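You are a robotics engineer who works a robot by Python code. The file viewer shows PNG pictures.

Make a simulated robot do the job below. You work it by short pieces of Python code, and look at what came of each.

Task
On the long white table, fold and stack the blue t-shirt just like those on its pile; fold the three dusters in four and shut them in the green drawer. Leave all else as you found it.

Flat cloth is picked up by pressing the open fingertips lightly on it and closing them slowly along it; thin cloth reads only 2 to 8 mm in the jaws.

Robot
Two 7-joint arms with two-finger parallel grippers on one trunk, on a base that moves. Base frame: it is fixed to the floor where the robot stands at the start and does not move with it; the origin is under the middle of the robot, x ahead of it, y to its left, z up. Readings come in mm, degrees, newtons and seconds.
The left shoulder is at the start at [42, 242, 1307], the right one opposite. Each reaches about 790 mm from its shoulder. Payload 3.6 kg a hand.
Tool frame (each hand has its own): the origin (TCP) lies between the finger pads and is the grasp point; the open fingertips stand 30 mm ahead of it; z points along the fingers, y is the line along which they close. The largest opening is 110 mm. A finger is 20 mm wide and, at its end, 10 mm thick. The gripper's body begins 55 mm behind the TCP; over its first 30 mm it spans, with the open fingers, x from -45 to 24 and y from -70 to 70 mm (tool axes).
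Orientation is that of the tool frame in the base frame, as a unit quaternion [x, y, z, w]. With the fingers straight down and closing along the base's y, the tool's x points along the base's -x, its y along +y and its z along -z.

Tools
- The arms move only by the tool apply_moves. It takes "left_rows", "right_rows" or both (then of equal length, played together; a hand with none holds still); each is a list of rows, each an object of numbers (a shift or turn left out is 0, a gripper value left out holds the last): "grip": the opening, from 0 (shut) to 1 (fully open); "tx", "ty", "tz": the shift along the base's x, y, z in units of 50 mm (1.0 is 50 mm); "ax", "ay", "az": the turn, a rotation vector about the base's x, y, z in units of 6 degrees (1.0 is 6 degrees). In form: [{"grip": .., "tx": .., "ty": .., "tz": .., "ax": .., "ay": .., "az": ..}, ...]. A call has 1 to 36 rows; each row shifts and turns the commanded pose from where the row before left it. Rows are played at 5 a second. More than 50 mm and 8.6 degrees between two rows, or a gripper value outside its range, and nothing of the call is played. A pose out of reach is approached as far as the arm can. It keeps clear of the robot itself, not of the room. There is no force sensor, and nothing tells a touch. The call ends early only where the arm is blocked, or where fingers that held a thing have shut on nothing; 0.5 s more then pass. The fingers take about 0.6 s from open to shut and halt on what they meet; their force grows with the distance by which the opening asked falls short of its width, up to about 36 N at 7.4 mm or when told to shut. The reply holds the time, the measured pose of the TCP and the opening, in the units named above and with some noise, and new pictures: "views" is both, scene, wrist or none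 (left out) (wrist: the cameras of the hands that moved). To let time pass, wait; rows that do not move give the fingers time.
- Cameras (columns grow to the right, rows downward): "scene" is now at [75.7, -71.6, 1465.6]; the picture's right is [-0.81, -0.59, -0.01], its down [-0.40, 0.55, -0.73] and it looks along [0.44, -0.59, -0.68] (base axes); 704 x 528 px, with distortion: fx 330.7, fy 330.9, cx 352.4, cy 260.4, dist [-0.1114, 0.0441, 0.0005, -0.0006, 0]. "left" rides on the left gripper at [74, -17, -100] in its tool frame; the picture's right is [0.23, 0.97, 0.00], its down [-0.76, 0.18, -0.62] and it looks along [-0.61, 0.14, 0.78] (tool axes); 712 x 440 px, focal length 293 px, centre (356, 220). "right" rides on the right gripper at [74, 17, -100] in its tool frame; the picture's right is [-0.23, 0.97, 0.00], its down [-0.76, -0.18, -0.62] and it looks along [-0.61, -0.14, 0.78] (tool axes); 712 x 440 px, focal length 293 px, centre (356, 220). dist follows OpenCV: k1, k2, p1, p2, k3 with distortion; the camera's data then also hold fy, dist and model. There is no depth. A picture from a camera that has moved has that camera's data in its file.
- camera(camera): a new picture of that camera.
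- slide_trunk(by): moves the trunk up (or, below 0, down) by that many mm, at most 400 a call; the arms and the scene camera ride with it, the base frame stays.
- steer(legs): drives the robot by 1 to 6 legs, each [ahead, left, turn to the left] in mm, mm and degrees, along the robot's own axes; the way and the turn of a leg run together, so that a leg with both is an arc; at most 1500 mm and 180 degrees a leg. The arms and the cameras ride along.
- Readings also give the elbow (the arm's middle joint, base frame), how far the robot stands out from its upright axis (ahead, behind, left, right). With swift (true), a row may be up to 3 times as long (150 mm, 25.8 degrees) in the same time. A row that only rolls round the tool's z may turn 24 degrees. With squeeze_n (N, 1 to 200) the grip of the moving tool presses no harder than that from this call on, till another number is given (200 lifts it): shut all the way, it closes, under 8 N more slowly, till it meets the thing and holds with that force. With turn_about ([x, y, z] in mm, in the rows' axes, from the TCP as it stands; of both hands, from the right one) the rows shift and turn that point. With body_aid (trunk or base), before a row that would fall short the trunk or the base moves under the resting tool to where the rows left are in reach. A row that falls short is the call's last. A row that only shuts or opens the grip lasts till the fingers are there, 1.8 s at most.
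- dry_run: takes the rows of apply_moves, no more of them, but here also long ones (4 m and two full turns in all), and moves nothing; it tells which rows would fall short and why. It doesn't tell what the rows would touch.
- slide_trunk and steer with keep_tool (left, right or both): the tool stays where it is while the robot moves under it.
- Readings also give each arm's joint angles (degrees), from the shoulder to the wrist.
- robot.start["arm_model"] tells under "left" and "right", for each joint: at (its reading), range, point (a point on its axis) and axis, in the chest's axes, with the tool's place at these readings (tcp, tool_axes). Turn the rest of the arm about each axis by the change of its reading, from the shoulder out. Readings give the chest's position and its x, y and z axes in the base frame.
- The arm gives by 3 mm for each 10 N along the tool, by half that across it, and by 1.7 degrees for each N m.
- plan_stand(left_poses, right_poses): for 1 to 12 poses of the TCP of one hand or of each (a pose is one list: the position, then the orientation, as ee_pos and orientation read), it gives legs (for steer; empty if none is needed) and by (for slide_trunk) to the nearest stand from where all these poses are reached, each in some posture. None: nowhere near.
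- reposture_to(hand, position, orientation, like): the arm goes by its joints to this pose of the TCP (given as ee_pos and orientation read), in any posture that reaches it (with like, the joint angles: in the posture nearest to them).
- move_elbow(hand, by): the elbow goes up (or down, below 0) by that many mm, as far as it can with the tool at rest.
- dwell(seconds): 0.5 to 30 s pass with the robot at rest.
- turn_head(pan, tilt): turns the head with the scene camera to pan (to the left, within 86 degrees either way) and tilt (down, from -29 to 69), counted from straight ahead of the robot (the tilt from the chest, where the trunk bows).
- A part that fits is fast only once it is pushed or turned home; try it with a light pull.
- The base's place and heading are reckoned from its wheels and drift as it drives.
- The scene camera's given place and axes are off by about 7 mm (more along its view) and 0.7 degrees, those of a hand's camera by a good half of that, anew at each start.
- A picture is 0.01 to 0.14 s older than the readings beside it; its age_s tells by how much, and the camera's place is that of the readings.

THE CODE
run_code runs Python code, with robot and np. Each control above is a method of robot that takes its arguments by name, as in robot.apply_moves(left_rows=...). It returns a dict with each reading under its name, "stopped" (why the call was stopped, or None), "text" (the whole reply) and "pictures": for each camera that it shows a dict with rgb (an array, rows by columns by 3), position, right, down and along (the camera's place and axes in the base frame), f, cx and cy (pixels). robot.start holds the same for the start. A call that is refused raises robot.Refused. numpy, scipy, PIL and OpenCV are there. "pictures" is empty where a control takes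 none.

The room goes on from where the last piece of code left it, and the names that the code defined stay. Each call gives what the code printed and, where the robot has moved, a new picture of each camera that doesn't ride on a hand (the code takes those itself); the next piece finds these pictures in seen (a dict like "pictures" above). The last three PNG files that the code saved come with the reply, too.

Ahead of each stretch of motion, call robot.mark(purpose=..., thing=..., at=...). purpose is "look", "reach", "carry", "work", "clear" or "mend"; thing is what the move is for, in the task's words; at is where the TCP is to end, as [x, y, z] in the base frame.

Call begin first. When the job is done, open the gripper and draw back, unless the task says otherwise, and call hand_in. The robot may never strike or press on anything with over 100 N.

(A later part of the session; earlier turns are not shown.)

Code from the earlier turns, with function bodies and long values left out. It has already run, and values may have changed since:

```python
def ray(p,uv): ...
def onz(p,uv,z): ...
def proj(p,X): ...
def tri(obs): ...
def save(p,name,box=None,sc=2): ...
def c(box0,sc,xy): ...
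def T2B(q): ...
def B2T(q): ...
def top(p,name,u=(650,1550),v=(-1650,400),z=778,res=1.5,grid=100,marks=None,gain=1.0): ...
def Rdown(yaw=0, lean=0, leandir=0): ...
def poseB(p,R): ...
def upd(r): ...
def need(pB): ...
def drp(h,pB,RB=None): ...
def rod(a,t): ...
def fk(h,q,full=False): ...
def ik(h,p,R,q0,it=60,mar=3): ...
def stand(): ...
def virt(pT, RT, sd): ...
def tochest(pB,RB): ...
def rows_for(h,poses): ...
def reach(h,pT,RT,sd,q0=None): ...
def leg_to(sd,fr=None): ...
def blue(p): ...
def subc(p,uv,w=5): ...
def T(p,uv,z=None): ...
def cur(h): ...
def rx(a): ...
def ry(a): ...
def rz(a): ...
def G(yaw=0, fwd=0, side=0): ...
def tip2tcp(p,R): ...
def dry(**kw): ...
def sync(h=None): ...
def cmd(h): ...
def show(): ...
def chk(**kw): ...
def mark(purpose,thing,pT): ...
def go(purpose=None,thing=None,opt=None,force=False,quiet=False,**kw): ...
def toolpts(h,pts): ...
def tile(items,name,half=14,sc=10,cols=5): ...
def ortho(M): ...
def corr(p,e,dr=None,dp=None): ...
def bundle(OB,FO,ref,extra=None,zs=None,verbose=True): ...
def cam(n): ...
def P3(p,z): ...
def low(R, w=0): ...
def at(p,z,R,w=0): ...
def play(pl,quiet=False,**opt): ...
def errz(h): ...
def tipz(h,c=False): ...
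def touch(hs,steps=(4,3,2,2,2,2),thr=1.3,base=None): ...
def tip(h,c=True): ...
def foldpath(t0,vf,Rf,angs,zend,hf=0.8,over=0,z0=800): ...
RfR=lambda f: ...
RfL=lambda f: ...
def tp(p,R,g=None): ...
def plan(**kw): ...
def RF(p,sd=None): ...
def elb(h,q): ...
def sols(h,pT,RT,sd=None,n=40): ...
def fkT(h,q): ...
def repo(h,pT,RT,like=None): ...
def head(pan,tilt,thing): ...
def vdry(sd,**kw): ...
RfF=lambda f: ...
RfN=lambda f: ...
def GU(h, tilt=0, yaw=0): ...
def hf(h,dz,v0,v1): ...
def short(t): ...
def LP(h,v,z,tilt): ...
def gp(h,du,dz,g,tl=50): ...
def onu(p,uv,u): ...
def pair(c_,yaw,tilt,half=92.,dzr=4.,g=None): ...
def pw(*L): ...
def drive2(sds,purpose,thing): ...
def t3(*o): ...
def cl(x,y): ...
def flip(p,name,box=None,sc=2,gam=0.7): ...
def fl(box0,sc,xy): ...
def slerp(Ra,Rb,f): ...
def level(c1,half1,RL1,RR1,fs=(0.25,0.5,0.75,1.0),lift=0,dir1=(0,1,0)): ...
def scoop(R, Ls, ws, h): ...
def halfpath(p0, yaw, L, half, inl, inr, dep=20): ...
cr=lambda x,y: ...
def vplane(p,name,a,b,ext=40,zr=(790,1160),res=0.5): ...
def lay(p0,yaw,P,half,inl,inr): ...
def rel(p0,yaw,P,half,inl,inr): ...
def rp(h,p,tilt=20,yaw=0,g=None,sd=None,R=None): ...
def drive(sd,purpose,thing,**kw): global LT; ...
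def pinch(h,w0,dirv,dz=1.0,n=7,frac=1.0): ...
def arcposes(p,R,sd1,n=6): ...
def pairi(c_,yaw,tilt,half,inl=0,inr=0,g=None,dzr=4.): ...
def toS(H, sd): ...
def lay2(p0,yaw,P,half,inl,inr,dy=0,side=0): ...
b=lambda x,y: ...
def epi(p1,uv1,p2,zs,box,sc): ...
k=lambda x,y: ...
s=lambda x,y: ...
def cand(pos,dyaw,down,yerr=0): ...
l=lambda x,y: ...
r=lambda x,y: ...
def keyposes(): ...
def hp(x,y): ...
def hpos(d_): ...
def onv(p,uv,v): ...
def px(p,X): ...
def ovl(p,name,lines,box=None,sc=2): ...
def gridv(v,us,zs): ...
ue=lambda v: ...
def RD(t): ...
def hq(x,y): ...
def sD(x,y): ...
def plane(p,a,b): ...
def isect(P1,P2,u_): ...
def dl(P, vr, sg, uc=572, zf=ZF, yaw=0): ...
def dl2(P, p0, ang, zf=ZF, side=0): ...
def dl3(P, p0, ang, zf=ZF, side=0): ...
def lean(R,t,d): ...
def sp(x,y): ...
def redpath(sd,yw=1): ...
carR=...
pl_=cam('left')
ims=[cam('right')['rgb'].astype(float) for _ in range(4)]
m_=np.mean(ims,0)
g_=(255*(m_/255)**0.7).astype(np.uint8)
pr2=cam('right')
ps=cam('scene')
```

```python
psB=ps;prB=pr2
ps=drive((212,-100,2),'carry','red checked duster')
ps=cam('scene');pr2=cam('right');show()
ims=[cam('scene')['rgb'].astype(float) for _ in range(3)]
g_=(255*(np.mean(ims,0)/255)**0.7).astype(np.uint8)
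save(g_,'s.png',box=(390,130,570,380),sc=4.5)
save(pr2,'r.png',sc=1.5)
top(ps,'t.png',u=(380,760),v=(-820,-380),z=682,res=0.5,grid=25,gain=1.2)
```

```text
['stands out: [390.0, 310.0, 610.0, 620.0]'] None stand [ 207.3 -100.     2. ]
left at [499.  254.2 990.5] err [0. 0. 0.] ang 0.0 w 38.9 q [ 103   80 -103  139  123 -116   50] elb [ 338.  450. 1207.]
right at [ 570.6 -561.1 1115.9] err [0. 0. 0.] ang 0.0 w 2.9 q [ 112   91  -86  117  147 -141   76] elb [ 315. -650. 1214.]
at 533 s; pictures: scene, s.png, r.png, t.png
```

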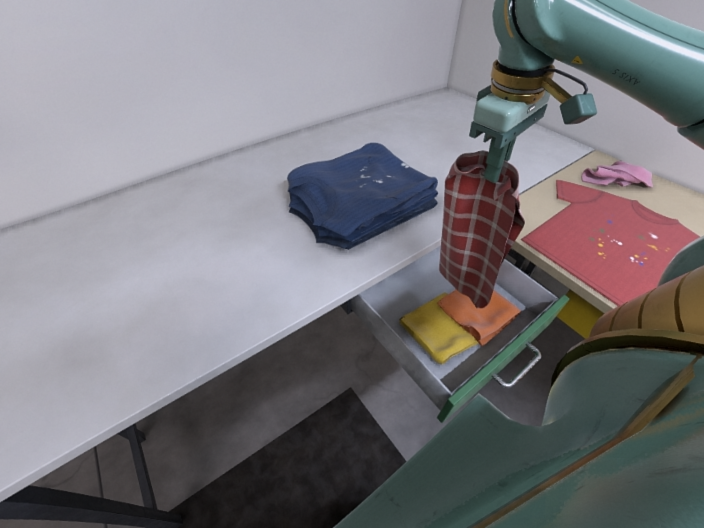

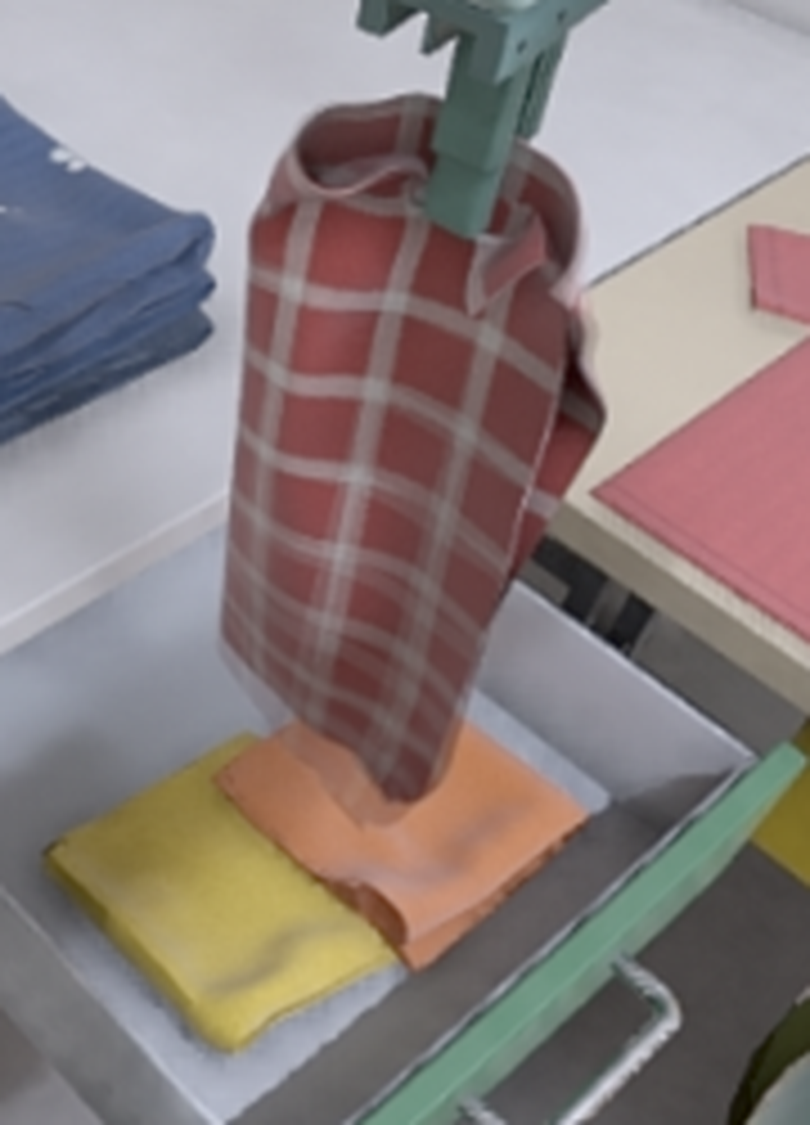

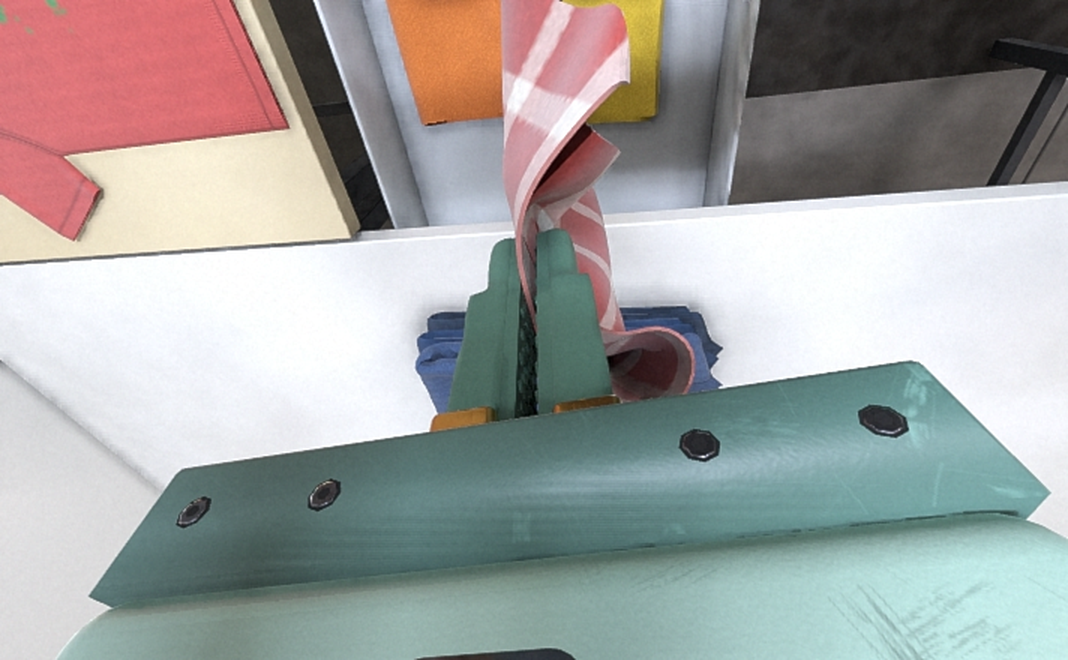

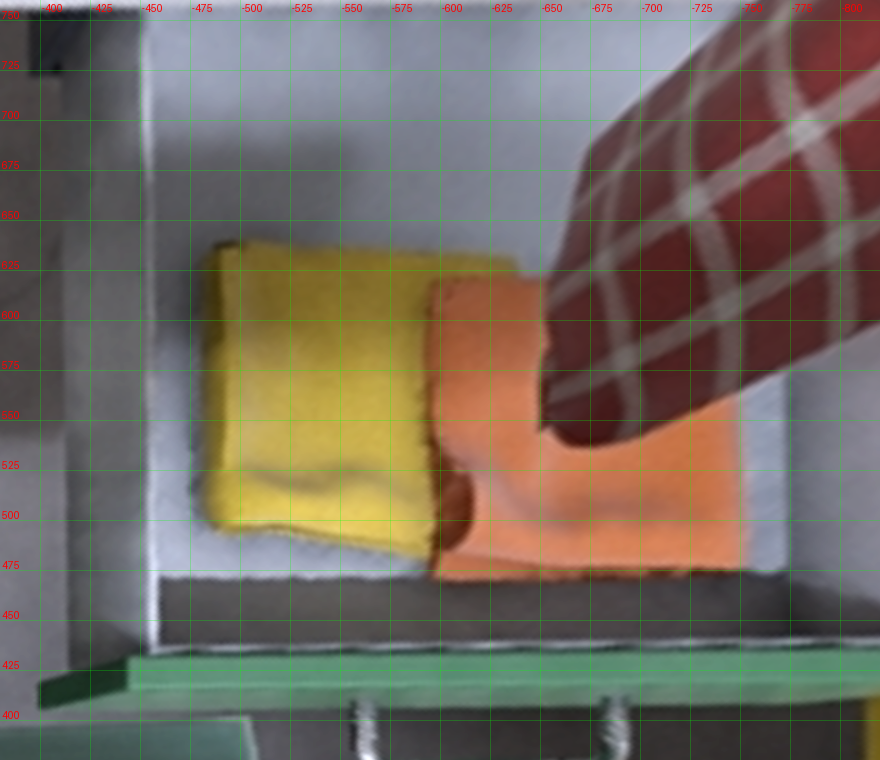

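```python
P0=[(30,385,-2),(-8,345,2),(-12,328,3)]
go('work','red checked duster',right=dl(P0,-650,1,uc=566),step=20,astep=4)
pr2=cam('right');save(pr2,'r.png',box=(200,0,560,300),sc=3)
ps=cam('scene');save((255*(ps['rgb']/255)**0.7).astype(np.uint8),'s.png',box=(400,160,570,370),sc=5)
```

```text
left at [499.2 253.  991. ] err [ 0.2 -1.2  0.5] ang 0.1 w 38.9 q [ 103   80 -103  139  123 -116   50] elb [ 338.  450. 1207.]
right at [ 566.2 -665.4 1024.2] err [ 0.1 -1.8 -0.8] ang 0.3 w 2.9 q [ 106   98  -97   97  129 -113   38] elb [ 277. -652. 1200.]
at 537 s; pictures: scene, r.png, s.png
```

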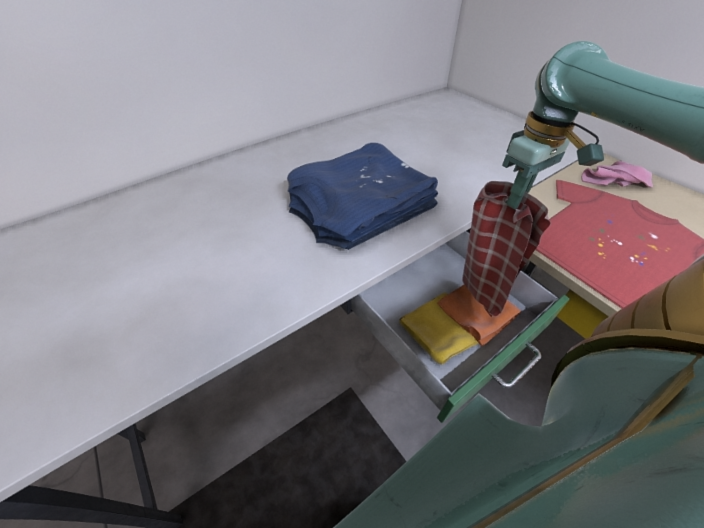

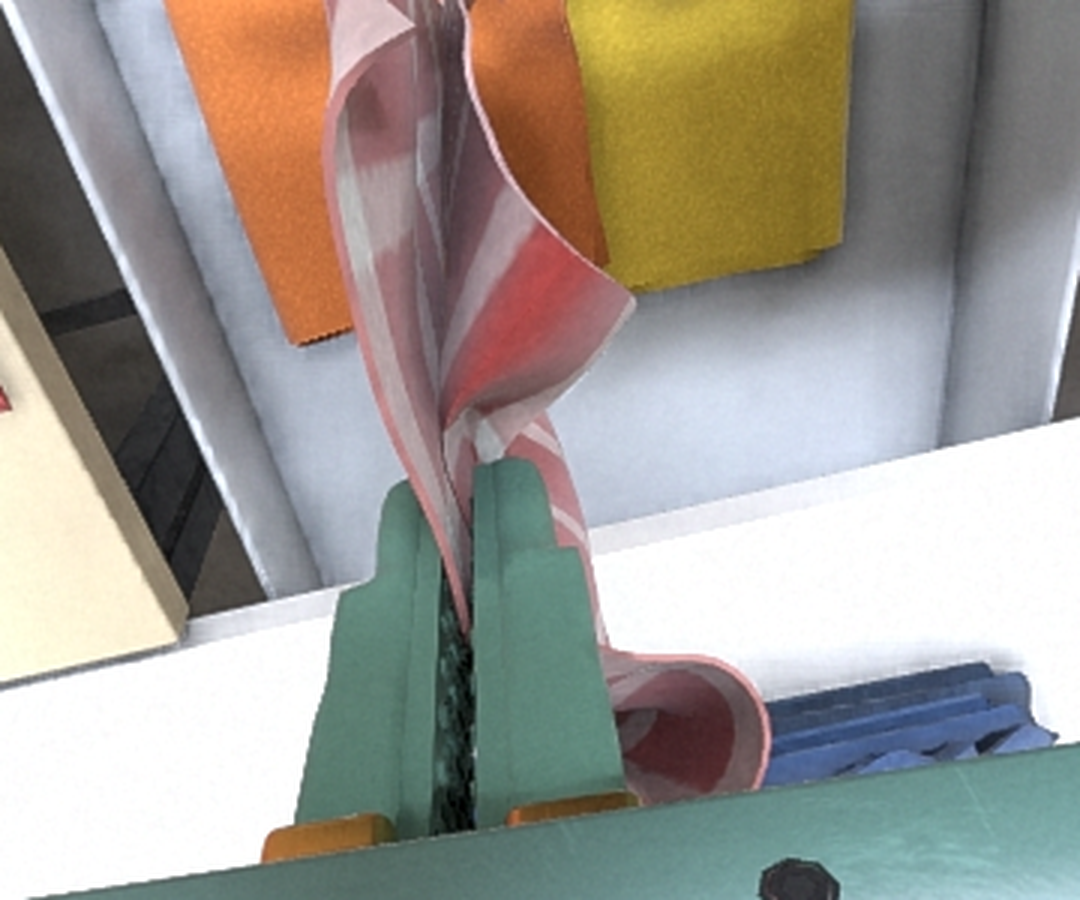

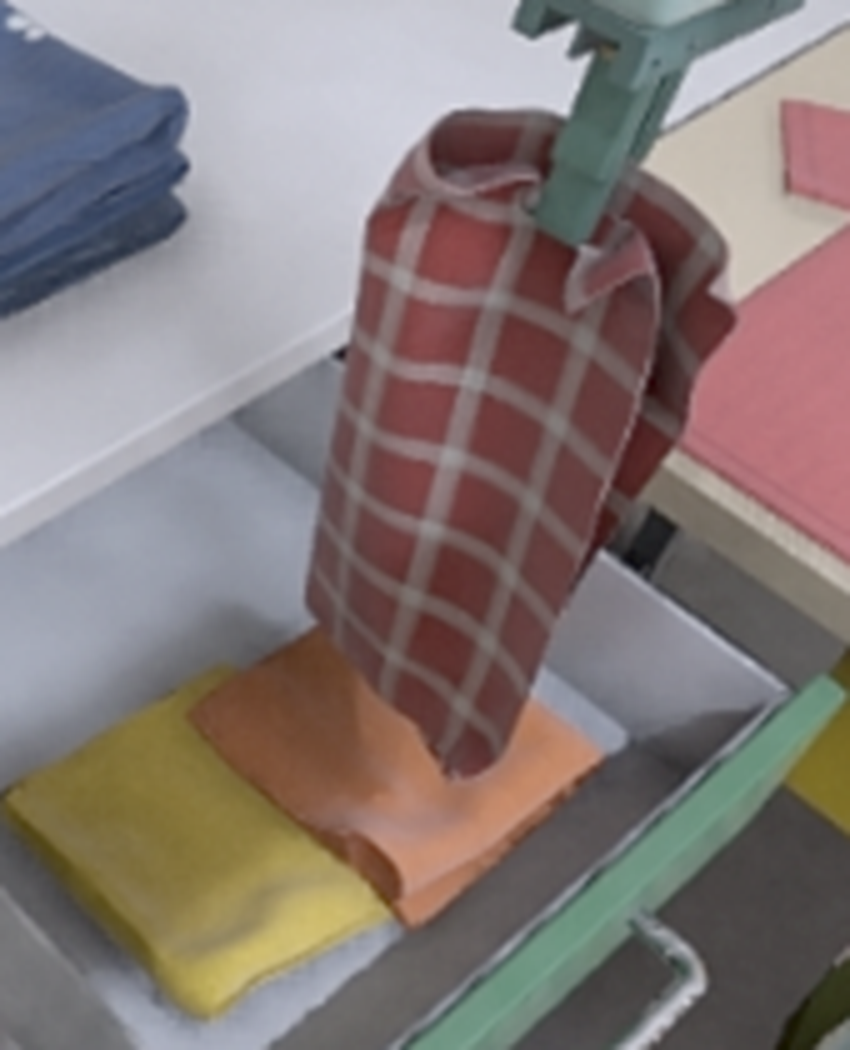

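```python
P1=[(-6,308,4),(8,288,6),(55,258,10),(118,234,10),(148,188,6),(163,156,4)]
go('work','red checked duster',right=dl(P1,-650,1,uc=566),step=20,astep=4)
pr2=cam('right');save(pr2,'r.png',sc=1.6)
ps=cam('scene');save((255*(ps['rgb']/255)**0.7).astype(np.uint8),'s.png',box=(370,220,570,400),sc=5)
top(pr2,'t.png',u=(440,720),v=(-740,-440),z=693,res=0.35,grid=25)
```

```text
left at [499.1 253.1 991. ] err [ 0.1 -1.1  0.5] ang 0.1 w 38.9 q [ 103   80 -103  139  123 -116   50] elb [ 338.  450. 1207.]
right at [ 566.5 -490.8  851.9] err [ 0.4 -1.7 -1. ] ang 0.2 w 2.9 q [  91   82 -117  116   96  -68   56] elb [ 358. -642. 1186.]
at 541 s; pictures: scene, r.png, s.png, t.png
```

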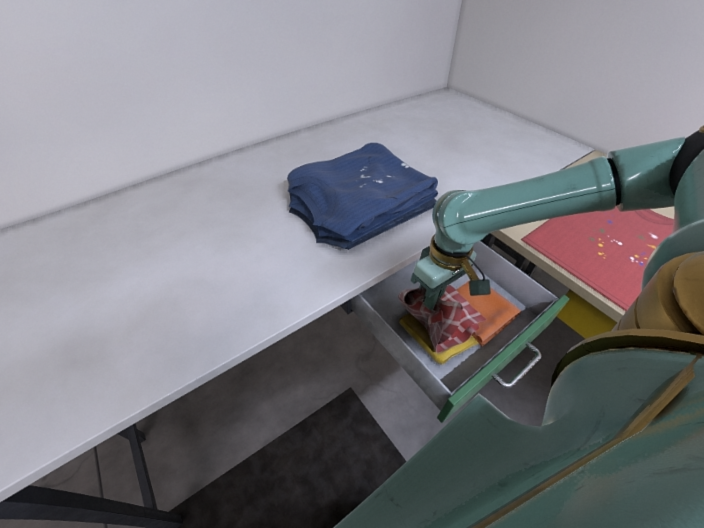

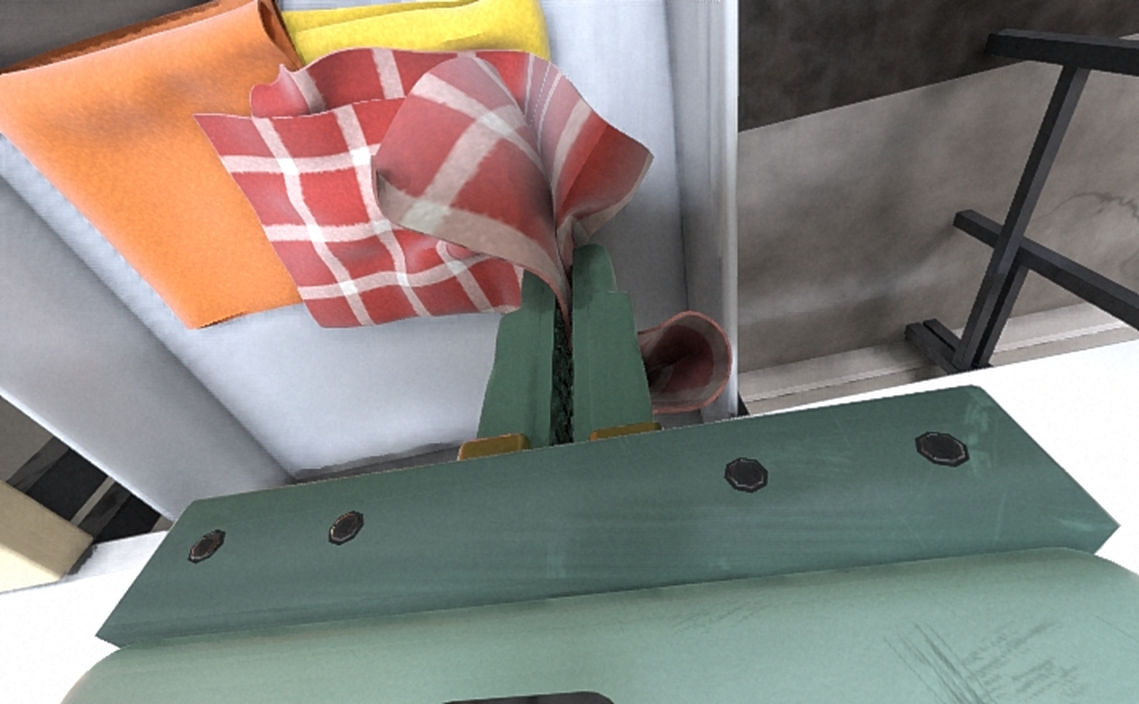

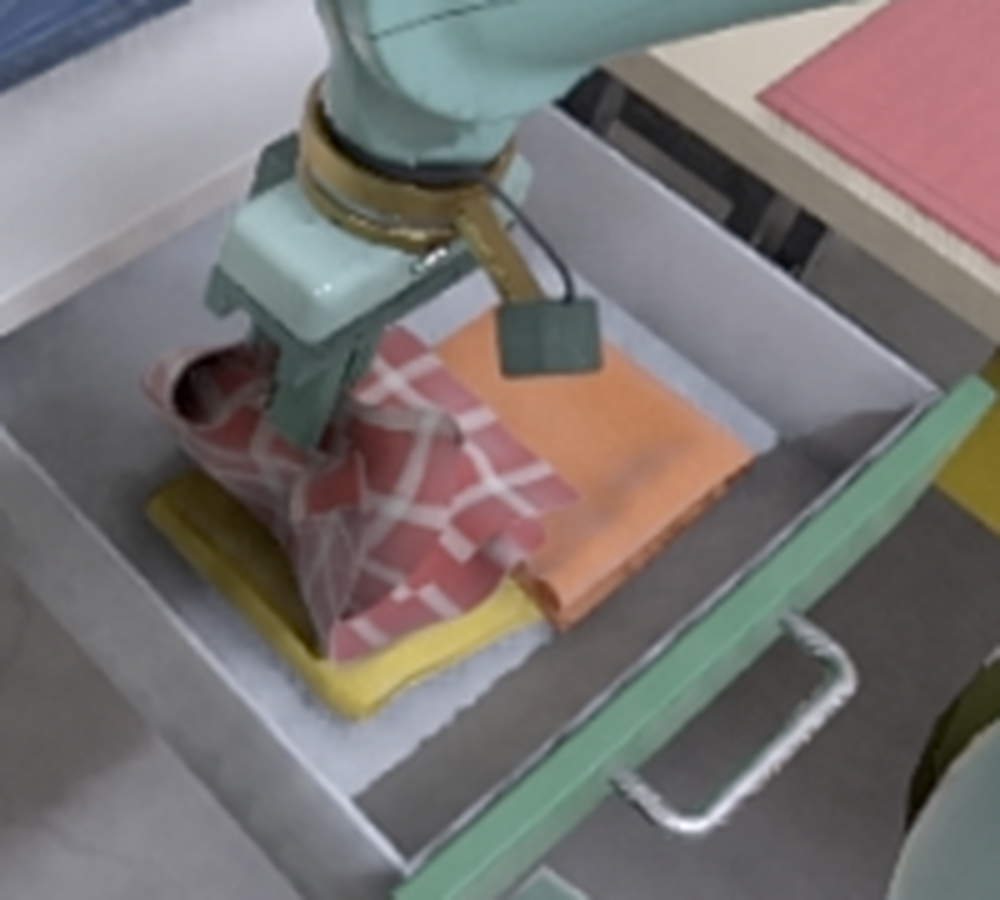

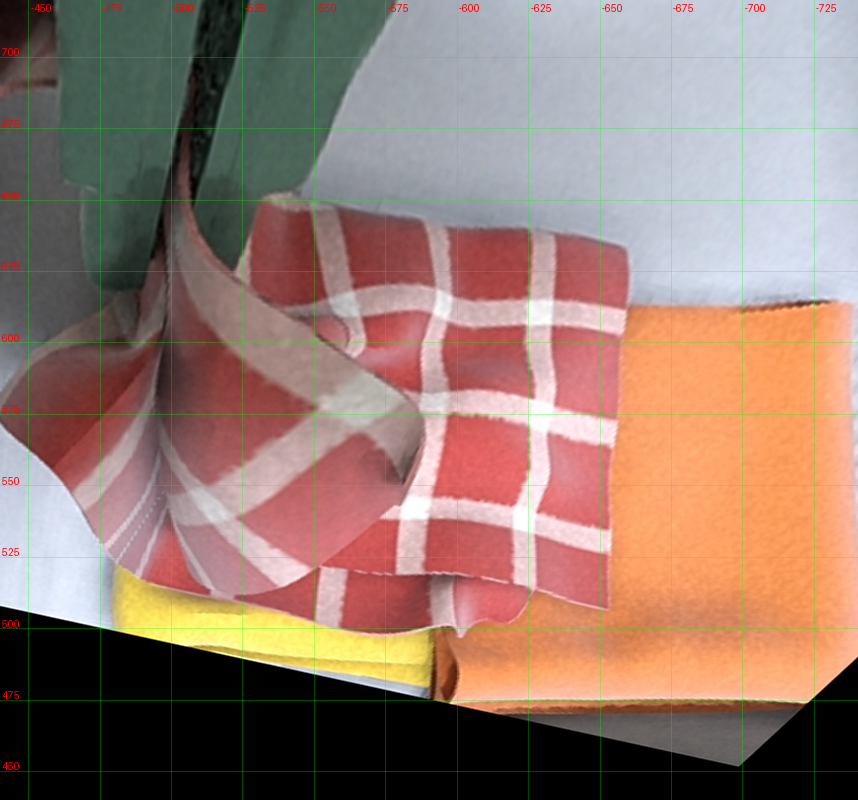

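```python
ZR=694.
P2=[(148,113,6,None,0.4),(110,98,10,None,0.8),(62,78,14)]
go('work','red checked duster',right=dl2(P2,(567,-656),86,zf=ZR),step=16,astep=4)
pr2=cam('right');save(pr2,'r.png',box=(130,0,560,300),sc=2.7)
ps=cam('scene');save((255*(ps['rgb']/255)**0.7).astype(np.uint8),'s.png',box=(390,240,540,380),sc=6.5)
```

```text
left at [499.  253.1 991. ] err [ 0.  -1.1  0.5] ang 0.1 w 38.9 q [ 103   80 -103  139  123 -116   50] elb [ 338.  450. 1207.]
right at [ 571.9 -602.7  800.6] err [ 1.1 -1.4 -0.5] ang 0.2 w 2.9 q [  81   83 -116   87  124  -55   12] elb [ 353. -642. 1176.]
at 545 s; pictures: scene, r.png, s.png
```

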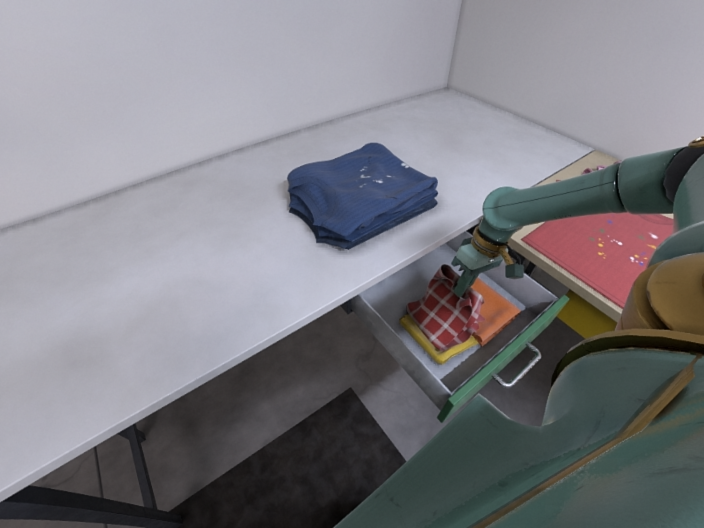

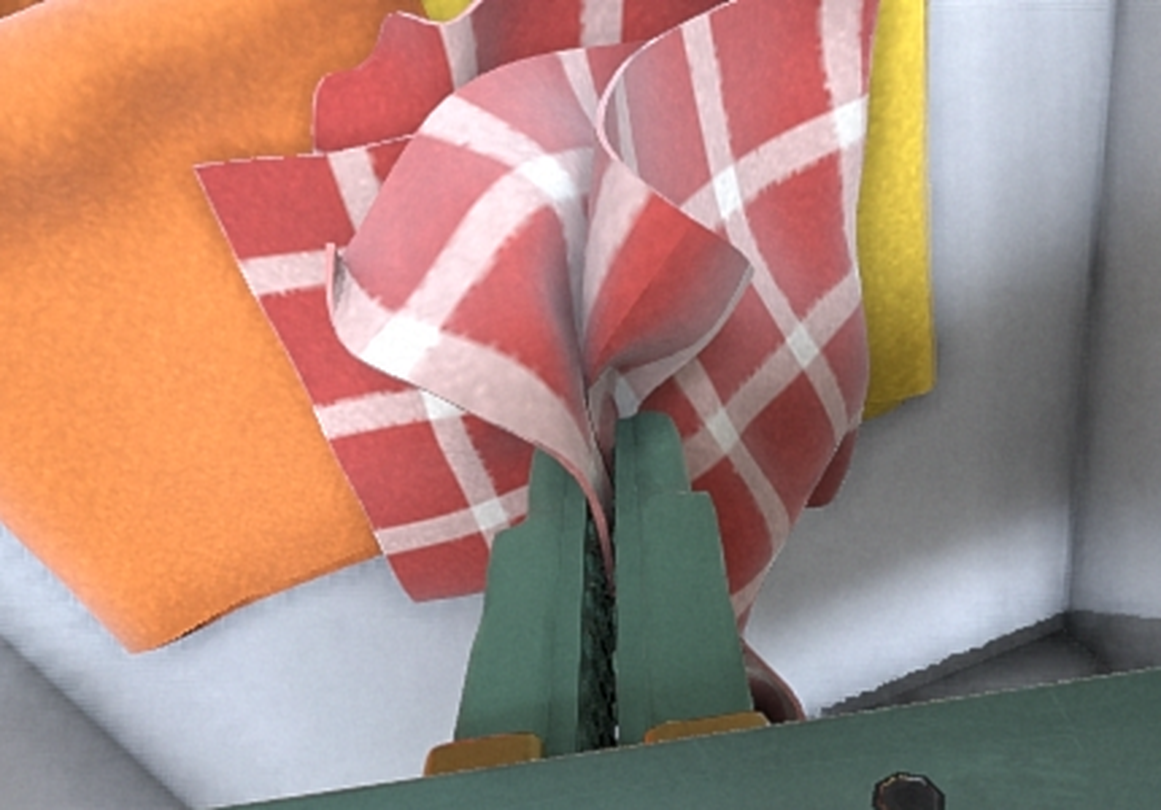

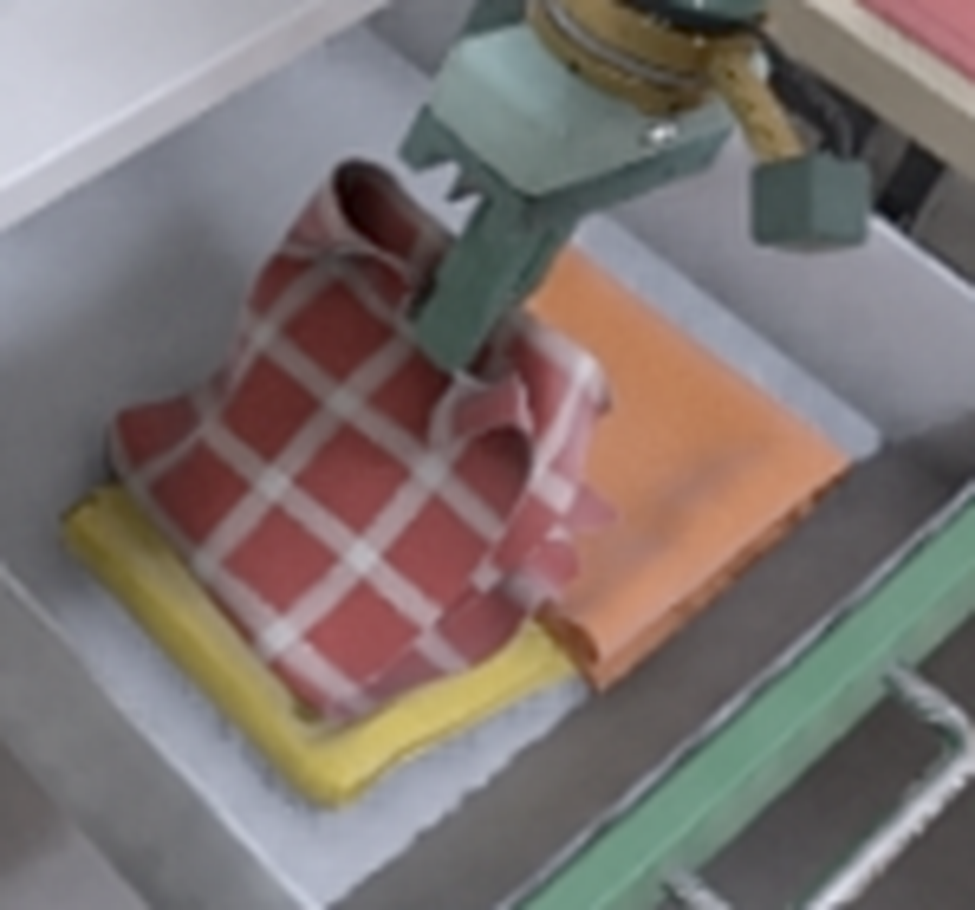

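```python
P2=[(38,58,17),(26,36,20),(26,21,22)]
go('work','red checked duster',right=dl2(P2,(565,-656),86,zf=ZR),step=14,astep=4)
pr2=cam('right');save(pr2,'r.png',box=(130,0,560,300),sc=2.7)
ps=cam('scene');save((255*(ps['rgb']/255)**0.7).astype(np.uint8),'s.png',box=(390,240,540,380),sc=6.5)
```

```text
left at [499.1 253.  991. ] err [ 0.1 -1.2  0.5] ang 0.1 w 38.9 q [ 102   80 -103  139  123 -116   50] elb [ 338.  450. 1208.]
right at [ 566.5 -643.4  742.3] err [ 0.5 -2.2 -0.5] ang 0.1 w 2.9 q [  62   72 -109   59  157  -58  -20] elb [ 387. -624. 1129.]
at 547 s; pictures: scene, r.png, s.png
```

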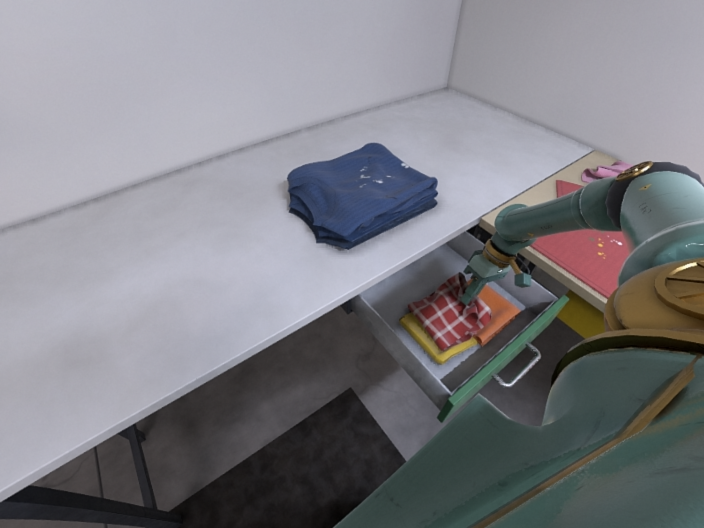

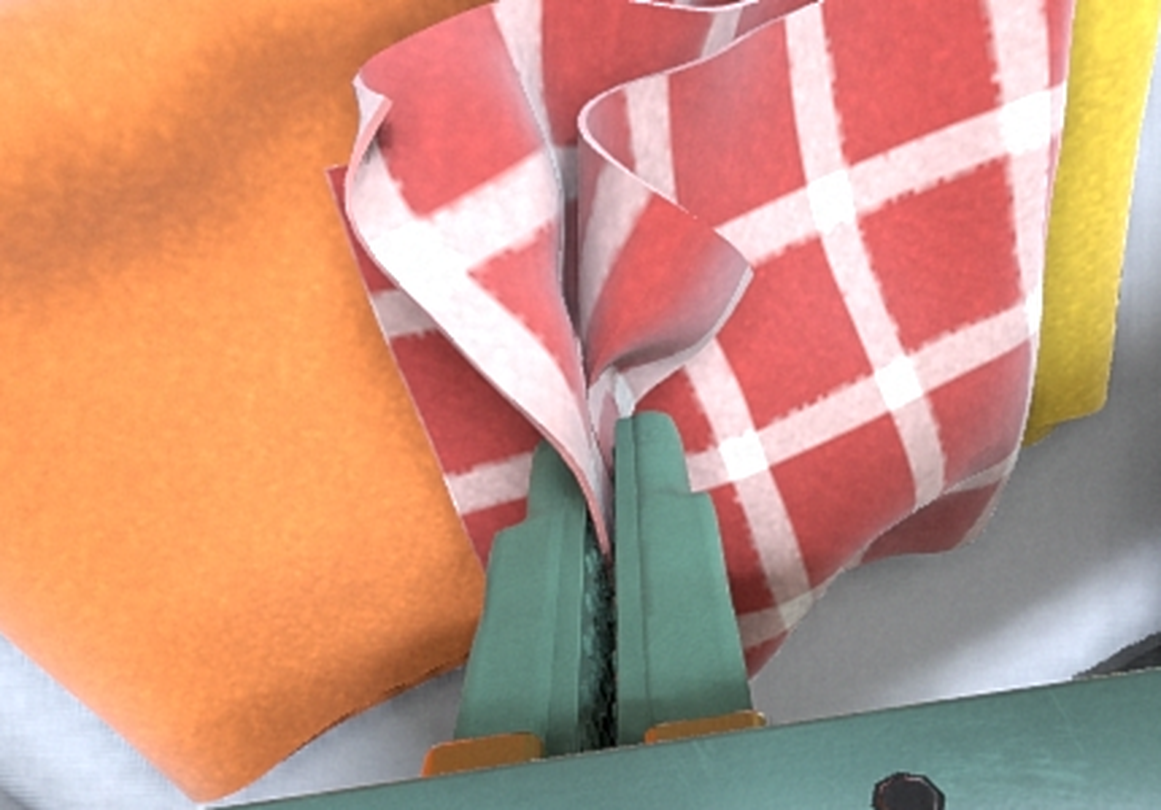

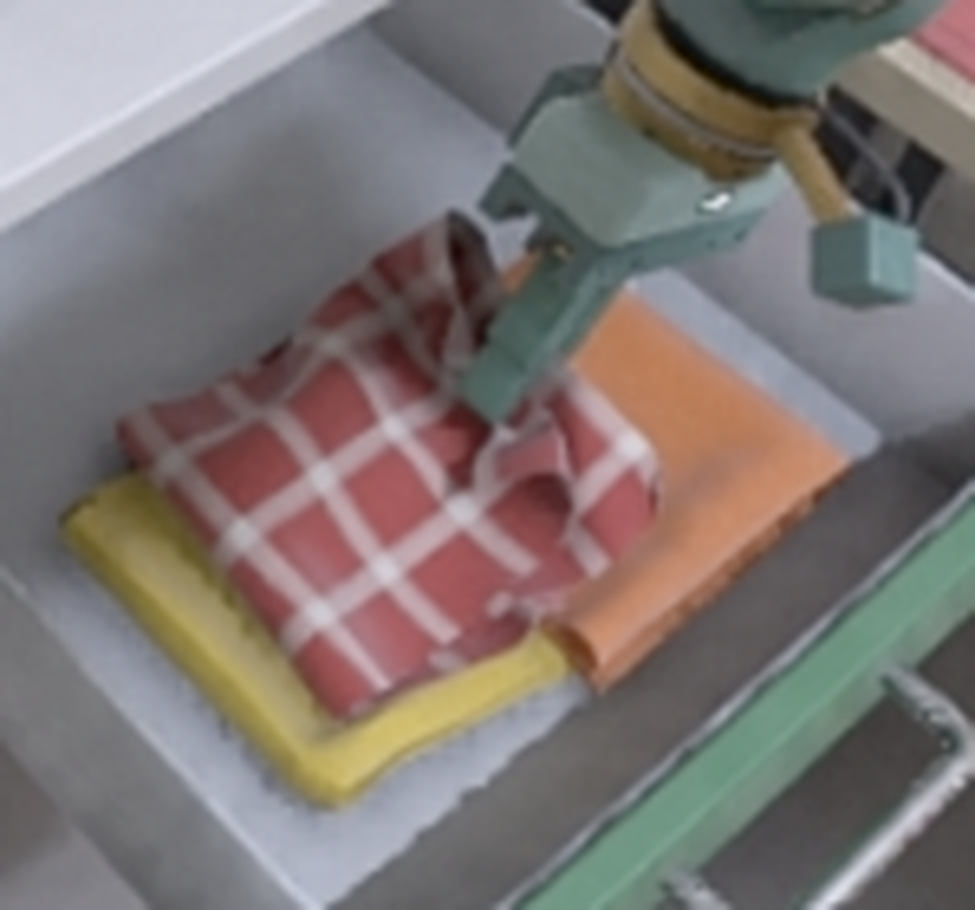

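```python
P3_=[(25,20,20,14),(12,17,14,22),(-5,15,8,26),(-26,14,3,26),(-30,45,2,26),(-20,135,0,30)]
w_=[dl2([q],(565-s_,-656),86,zf=ZR)[0] for q,s_ in zip(P3_,(0,3,7,10,10,10))]
go('clear','red checked duster',right=w_[:4],step=9,astep=4.5,quiet=True)
go('clear','red checked duster',right=w_[4:],step=35)
pr2=cam('right');save(pr2,'r.png',sc=1.7)
ps=cam('scene');save((255*(ps['rgb']/255)**0.7).astype(np.uint8),'s.png',box=(390,240,540,380),sc=6.5)
top(ps,'t.png',u=(420,720),v=(-800,-440),z=700,res=0.4,grid=25,gain=1.3)
```

```text
left at [499.2 252.9 990.9] err [ 0.2 -1.3  0.4] ang 0.0 w 38.9 q [ 102   80 -103  139  123 -116   50] elb [ 338.  450. 1208.]
right at [ 553.6 -678.   858.2] err [ 0.  -2.1 -0.8] ang 0.3 w 28.9 q [  84   92 -108   91  109  -69   23] elb [ 306. -651. 1195.]
at 550 s; pictures: scene, r.png, s.png, t.png
```

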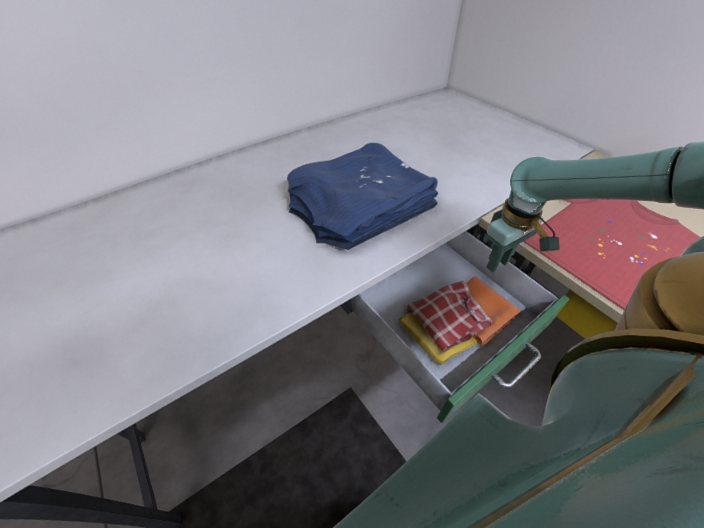

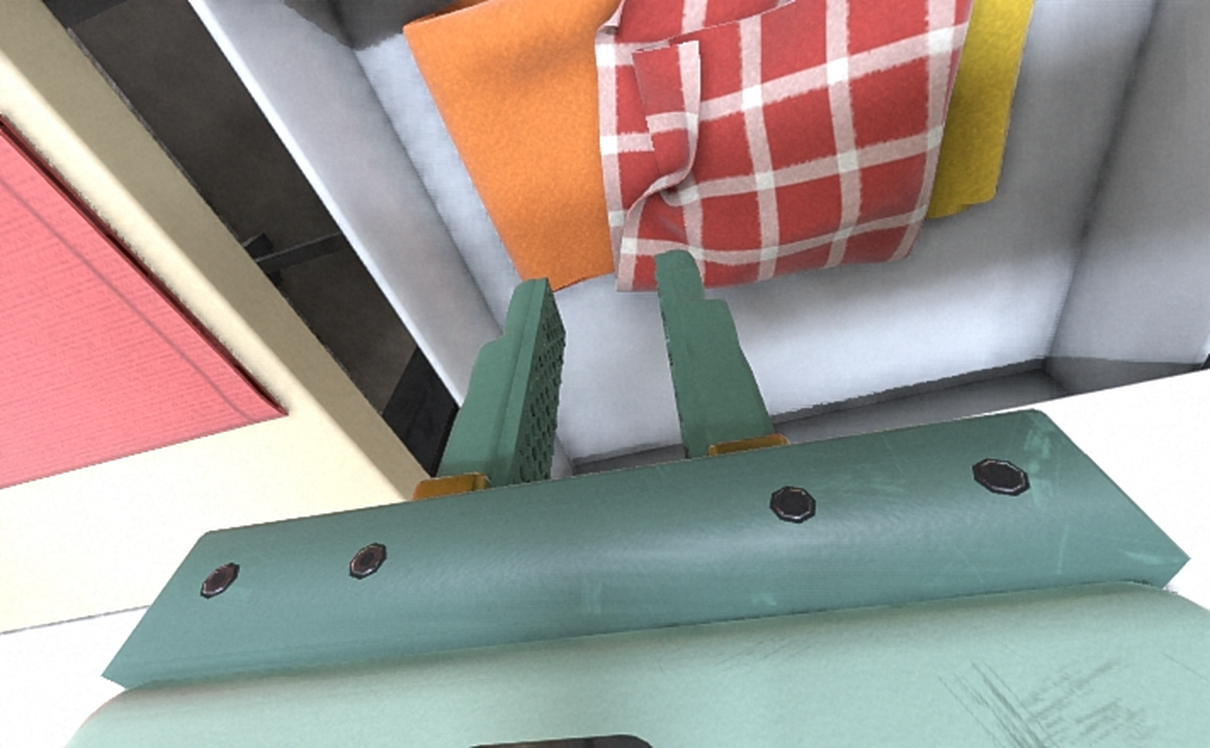

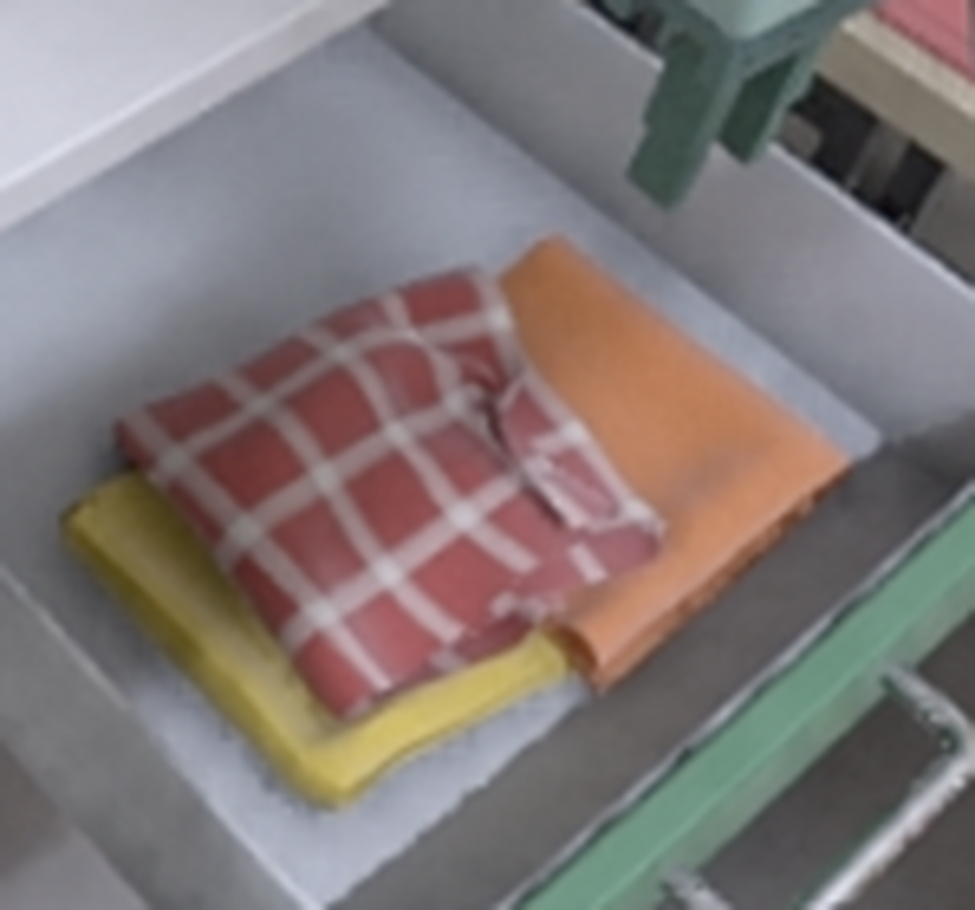

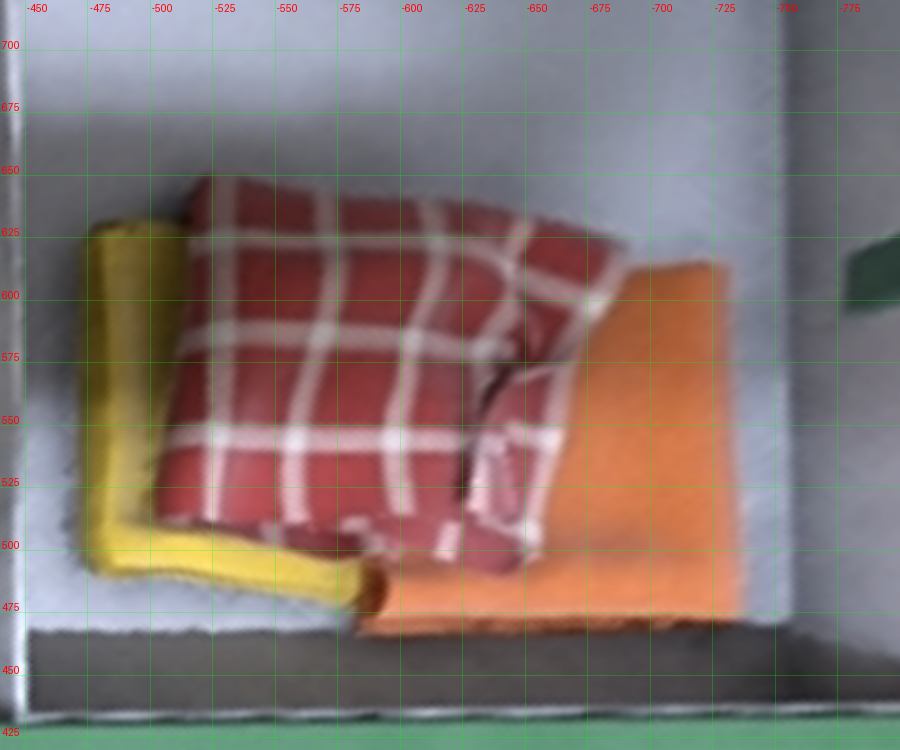

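```python
def sp(x,y): return (390+x/6.5-0.42,240+y/6.5-0.42)
def hq(x,y): return (x/1.7-0.2,y/1.7-0.2)
for n_,a_,b_ in [('cuff corner',(575,527),(697,42)),('cuff fold end',(620,518),(634,53)),('x1',(462,517),(752,96)),('x2',(386,572),(837,71)),('x3',(316,613),(941,42)),('x4',(398,431),(765,180)),('x5',(322,474),(846,161)),('hem x',(572,436),(607,145)),('far corner',(483,270),(620,290)),('crease far',(118,425),(910,255)),('x6',(343,352),(768,253))]:
    print(n_,t3((ps,sp(*a_)),(pr2,hq(*b_))))
save(pr2,'r.png',box=(320,0,480,180),sc=6)
```

```text
cuff corner (array([ 516., -626.,  702.]), [0.3, 0.3])
cuff fold end (array([ 513., -653.,  688.]), [1.1, 1.1])
x1 (array([ 547., -603.,  690.]), [0.1, 0.1])
x2 (array([ 548., -564.,  689.]), [0.2, 0.2])
x3 (array([ 547., -525.,  700.]), [0.0, 0.0])
x4 (array([ 583., -604.,  703.]), [0.2, 0.2])
x5 (array([ 585., -566.,  704.]), [0.6, 0.6])
hem x (array([ 551., -677.,  676.]), [0.0, 0.0])
far corner (array([ 619., -690.,  703.]), [1.9, 1.9])
crease far (array([ 653., -527.,  692.]), [1.0, 1.0])
x6 (array([ 619., -608.,  711.]), [0.2, 0.2])
at 550 s; pictures: r.png
```

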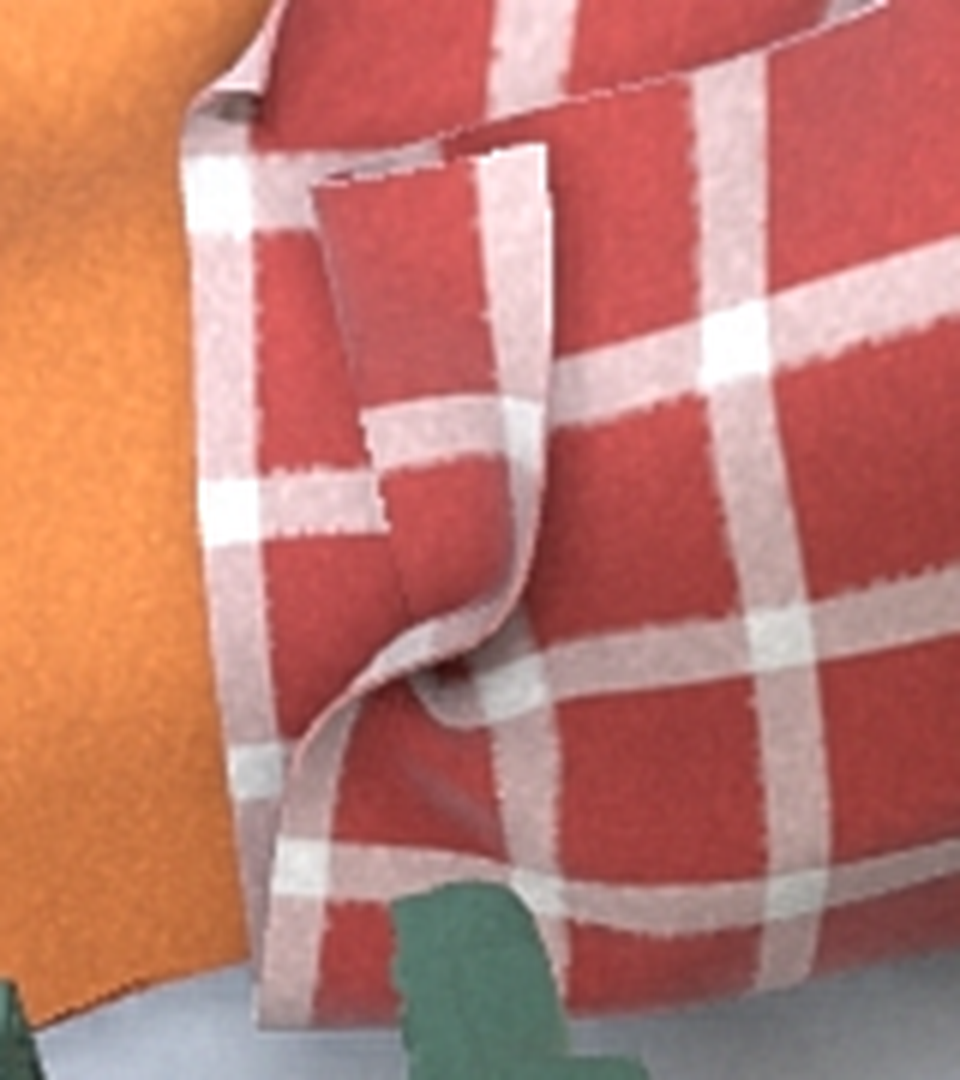

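```python
RS=GU('right',0,-92)
st=[tp((552,-620,760),RS,0),tp((549,-597,712),RS),tp((549,-604,696),RS),tp((549,-625,692.5),RS),tp((548,-650,690),RS),tp((547,-682,687),RS)]
up=[tp((545,-692,715),RS),tp((530,-680,830),RS)]
print(chk(right=st+up))
go('mend','red checked duster',right=st[:2],step=30,quiet=True)
go('mend','red checked duster',right=st[2:],step=9,quiet=True)
go('clear','red checked duster',right=up,step=35)
pr2=cam('right');save(pr2,'r.png',box=(230,0,600,260),sc=3)
ps=cam('scene');save((255*(ps['rgb']/255)**0.7).astype(np.uint8),'s.png',box=(390,240,540,380),sc=6.5)
top(ps,'t.png',u=(420,720),v=(-800,-440),z=695,res=0.4,grid=25,gain=1.3)
```

```text
('every row is in reach', 11)
left at [499.  253.1 991. ] err [ 0.  -1.1  0.5] ang 0.1 w 38.9 q [ 103   80 -103  139  124 -116   50] elb [ 338.  450. 1206.]
right at [ 530.1 -681.6  859.5] err [ 0.1 -1.6 -0.5] ang 0.1 w 0.0 q [  79   96 -104   94  108  -68   20] elb [ 285. -652. 1201.]
at 556 s; pictures: scene, r.png, s.png, t.png
```

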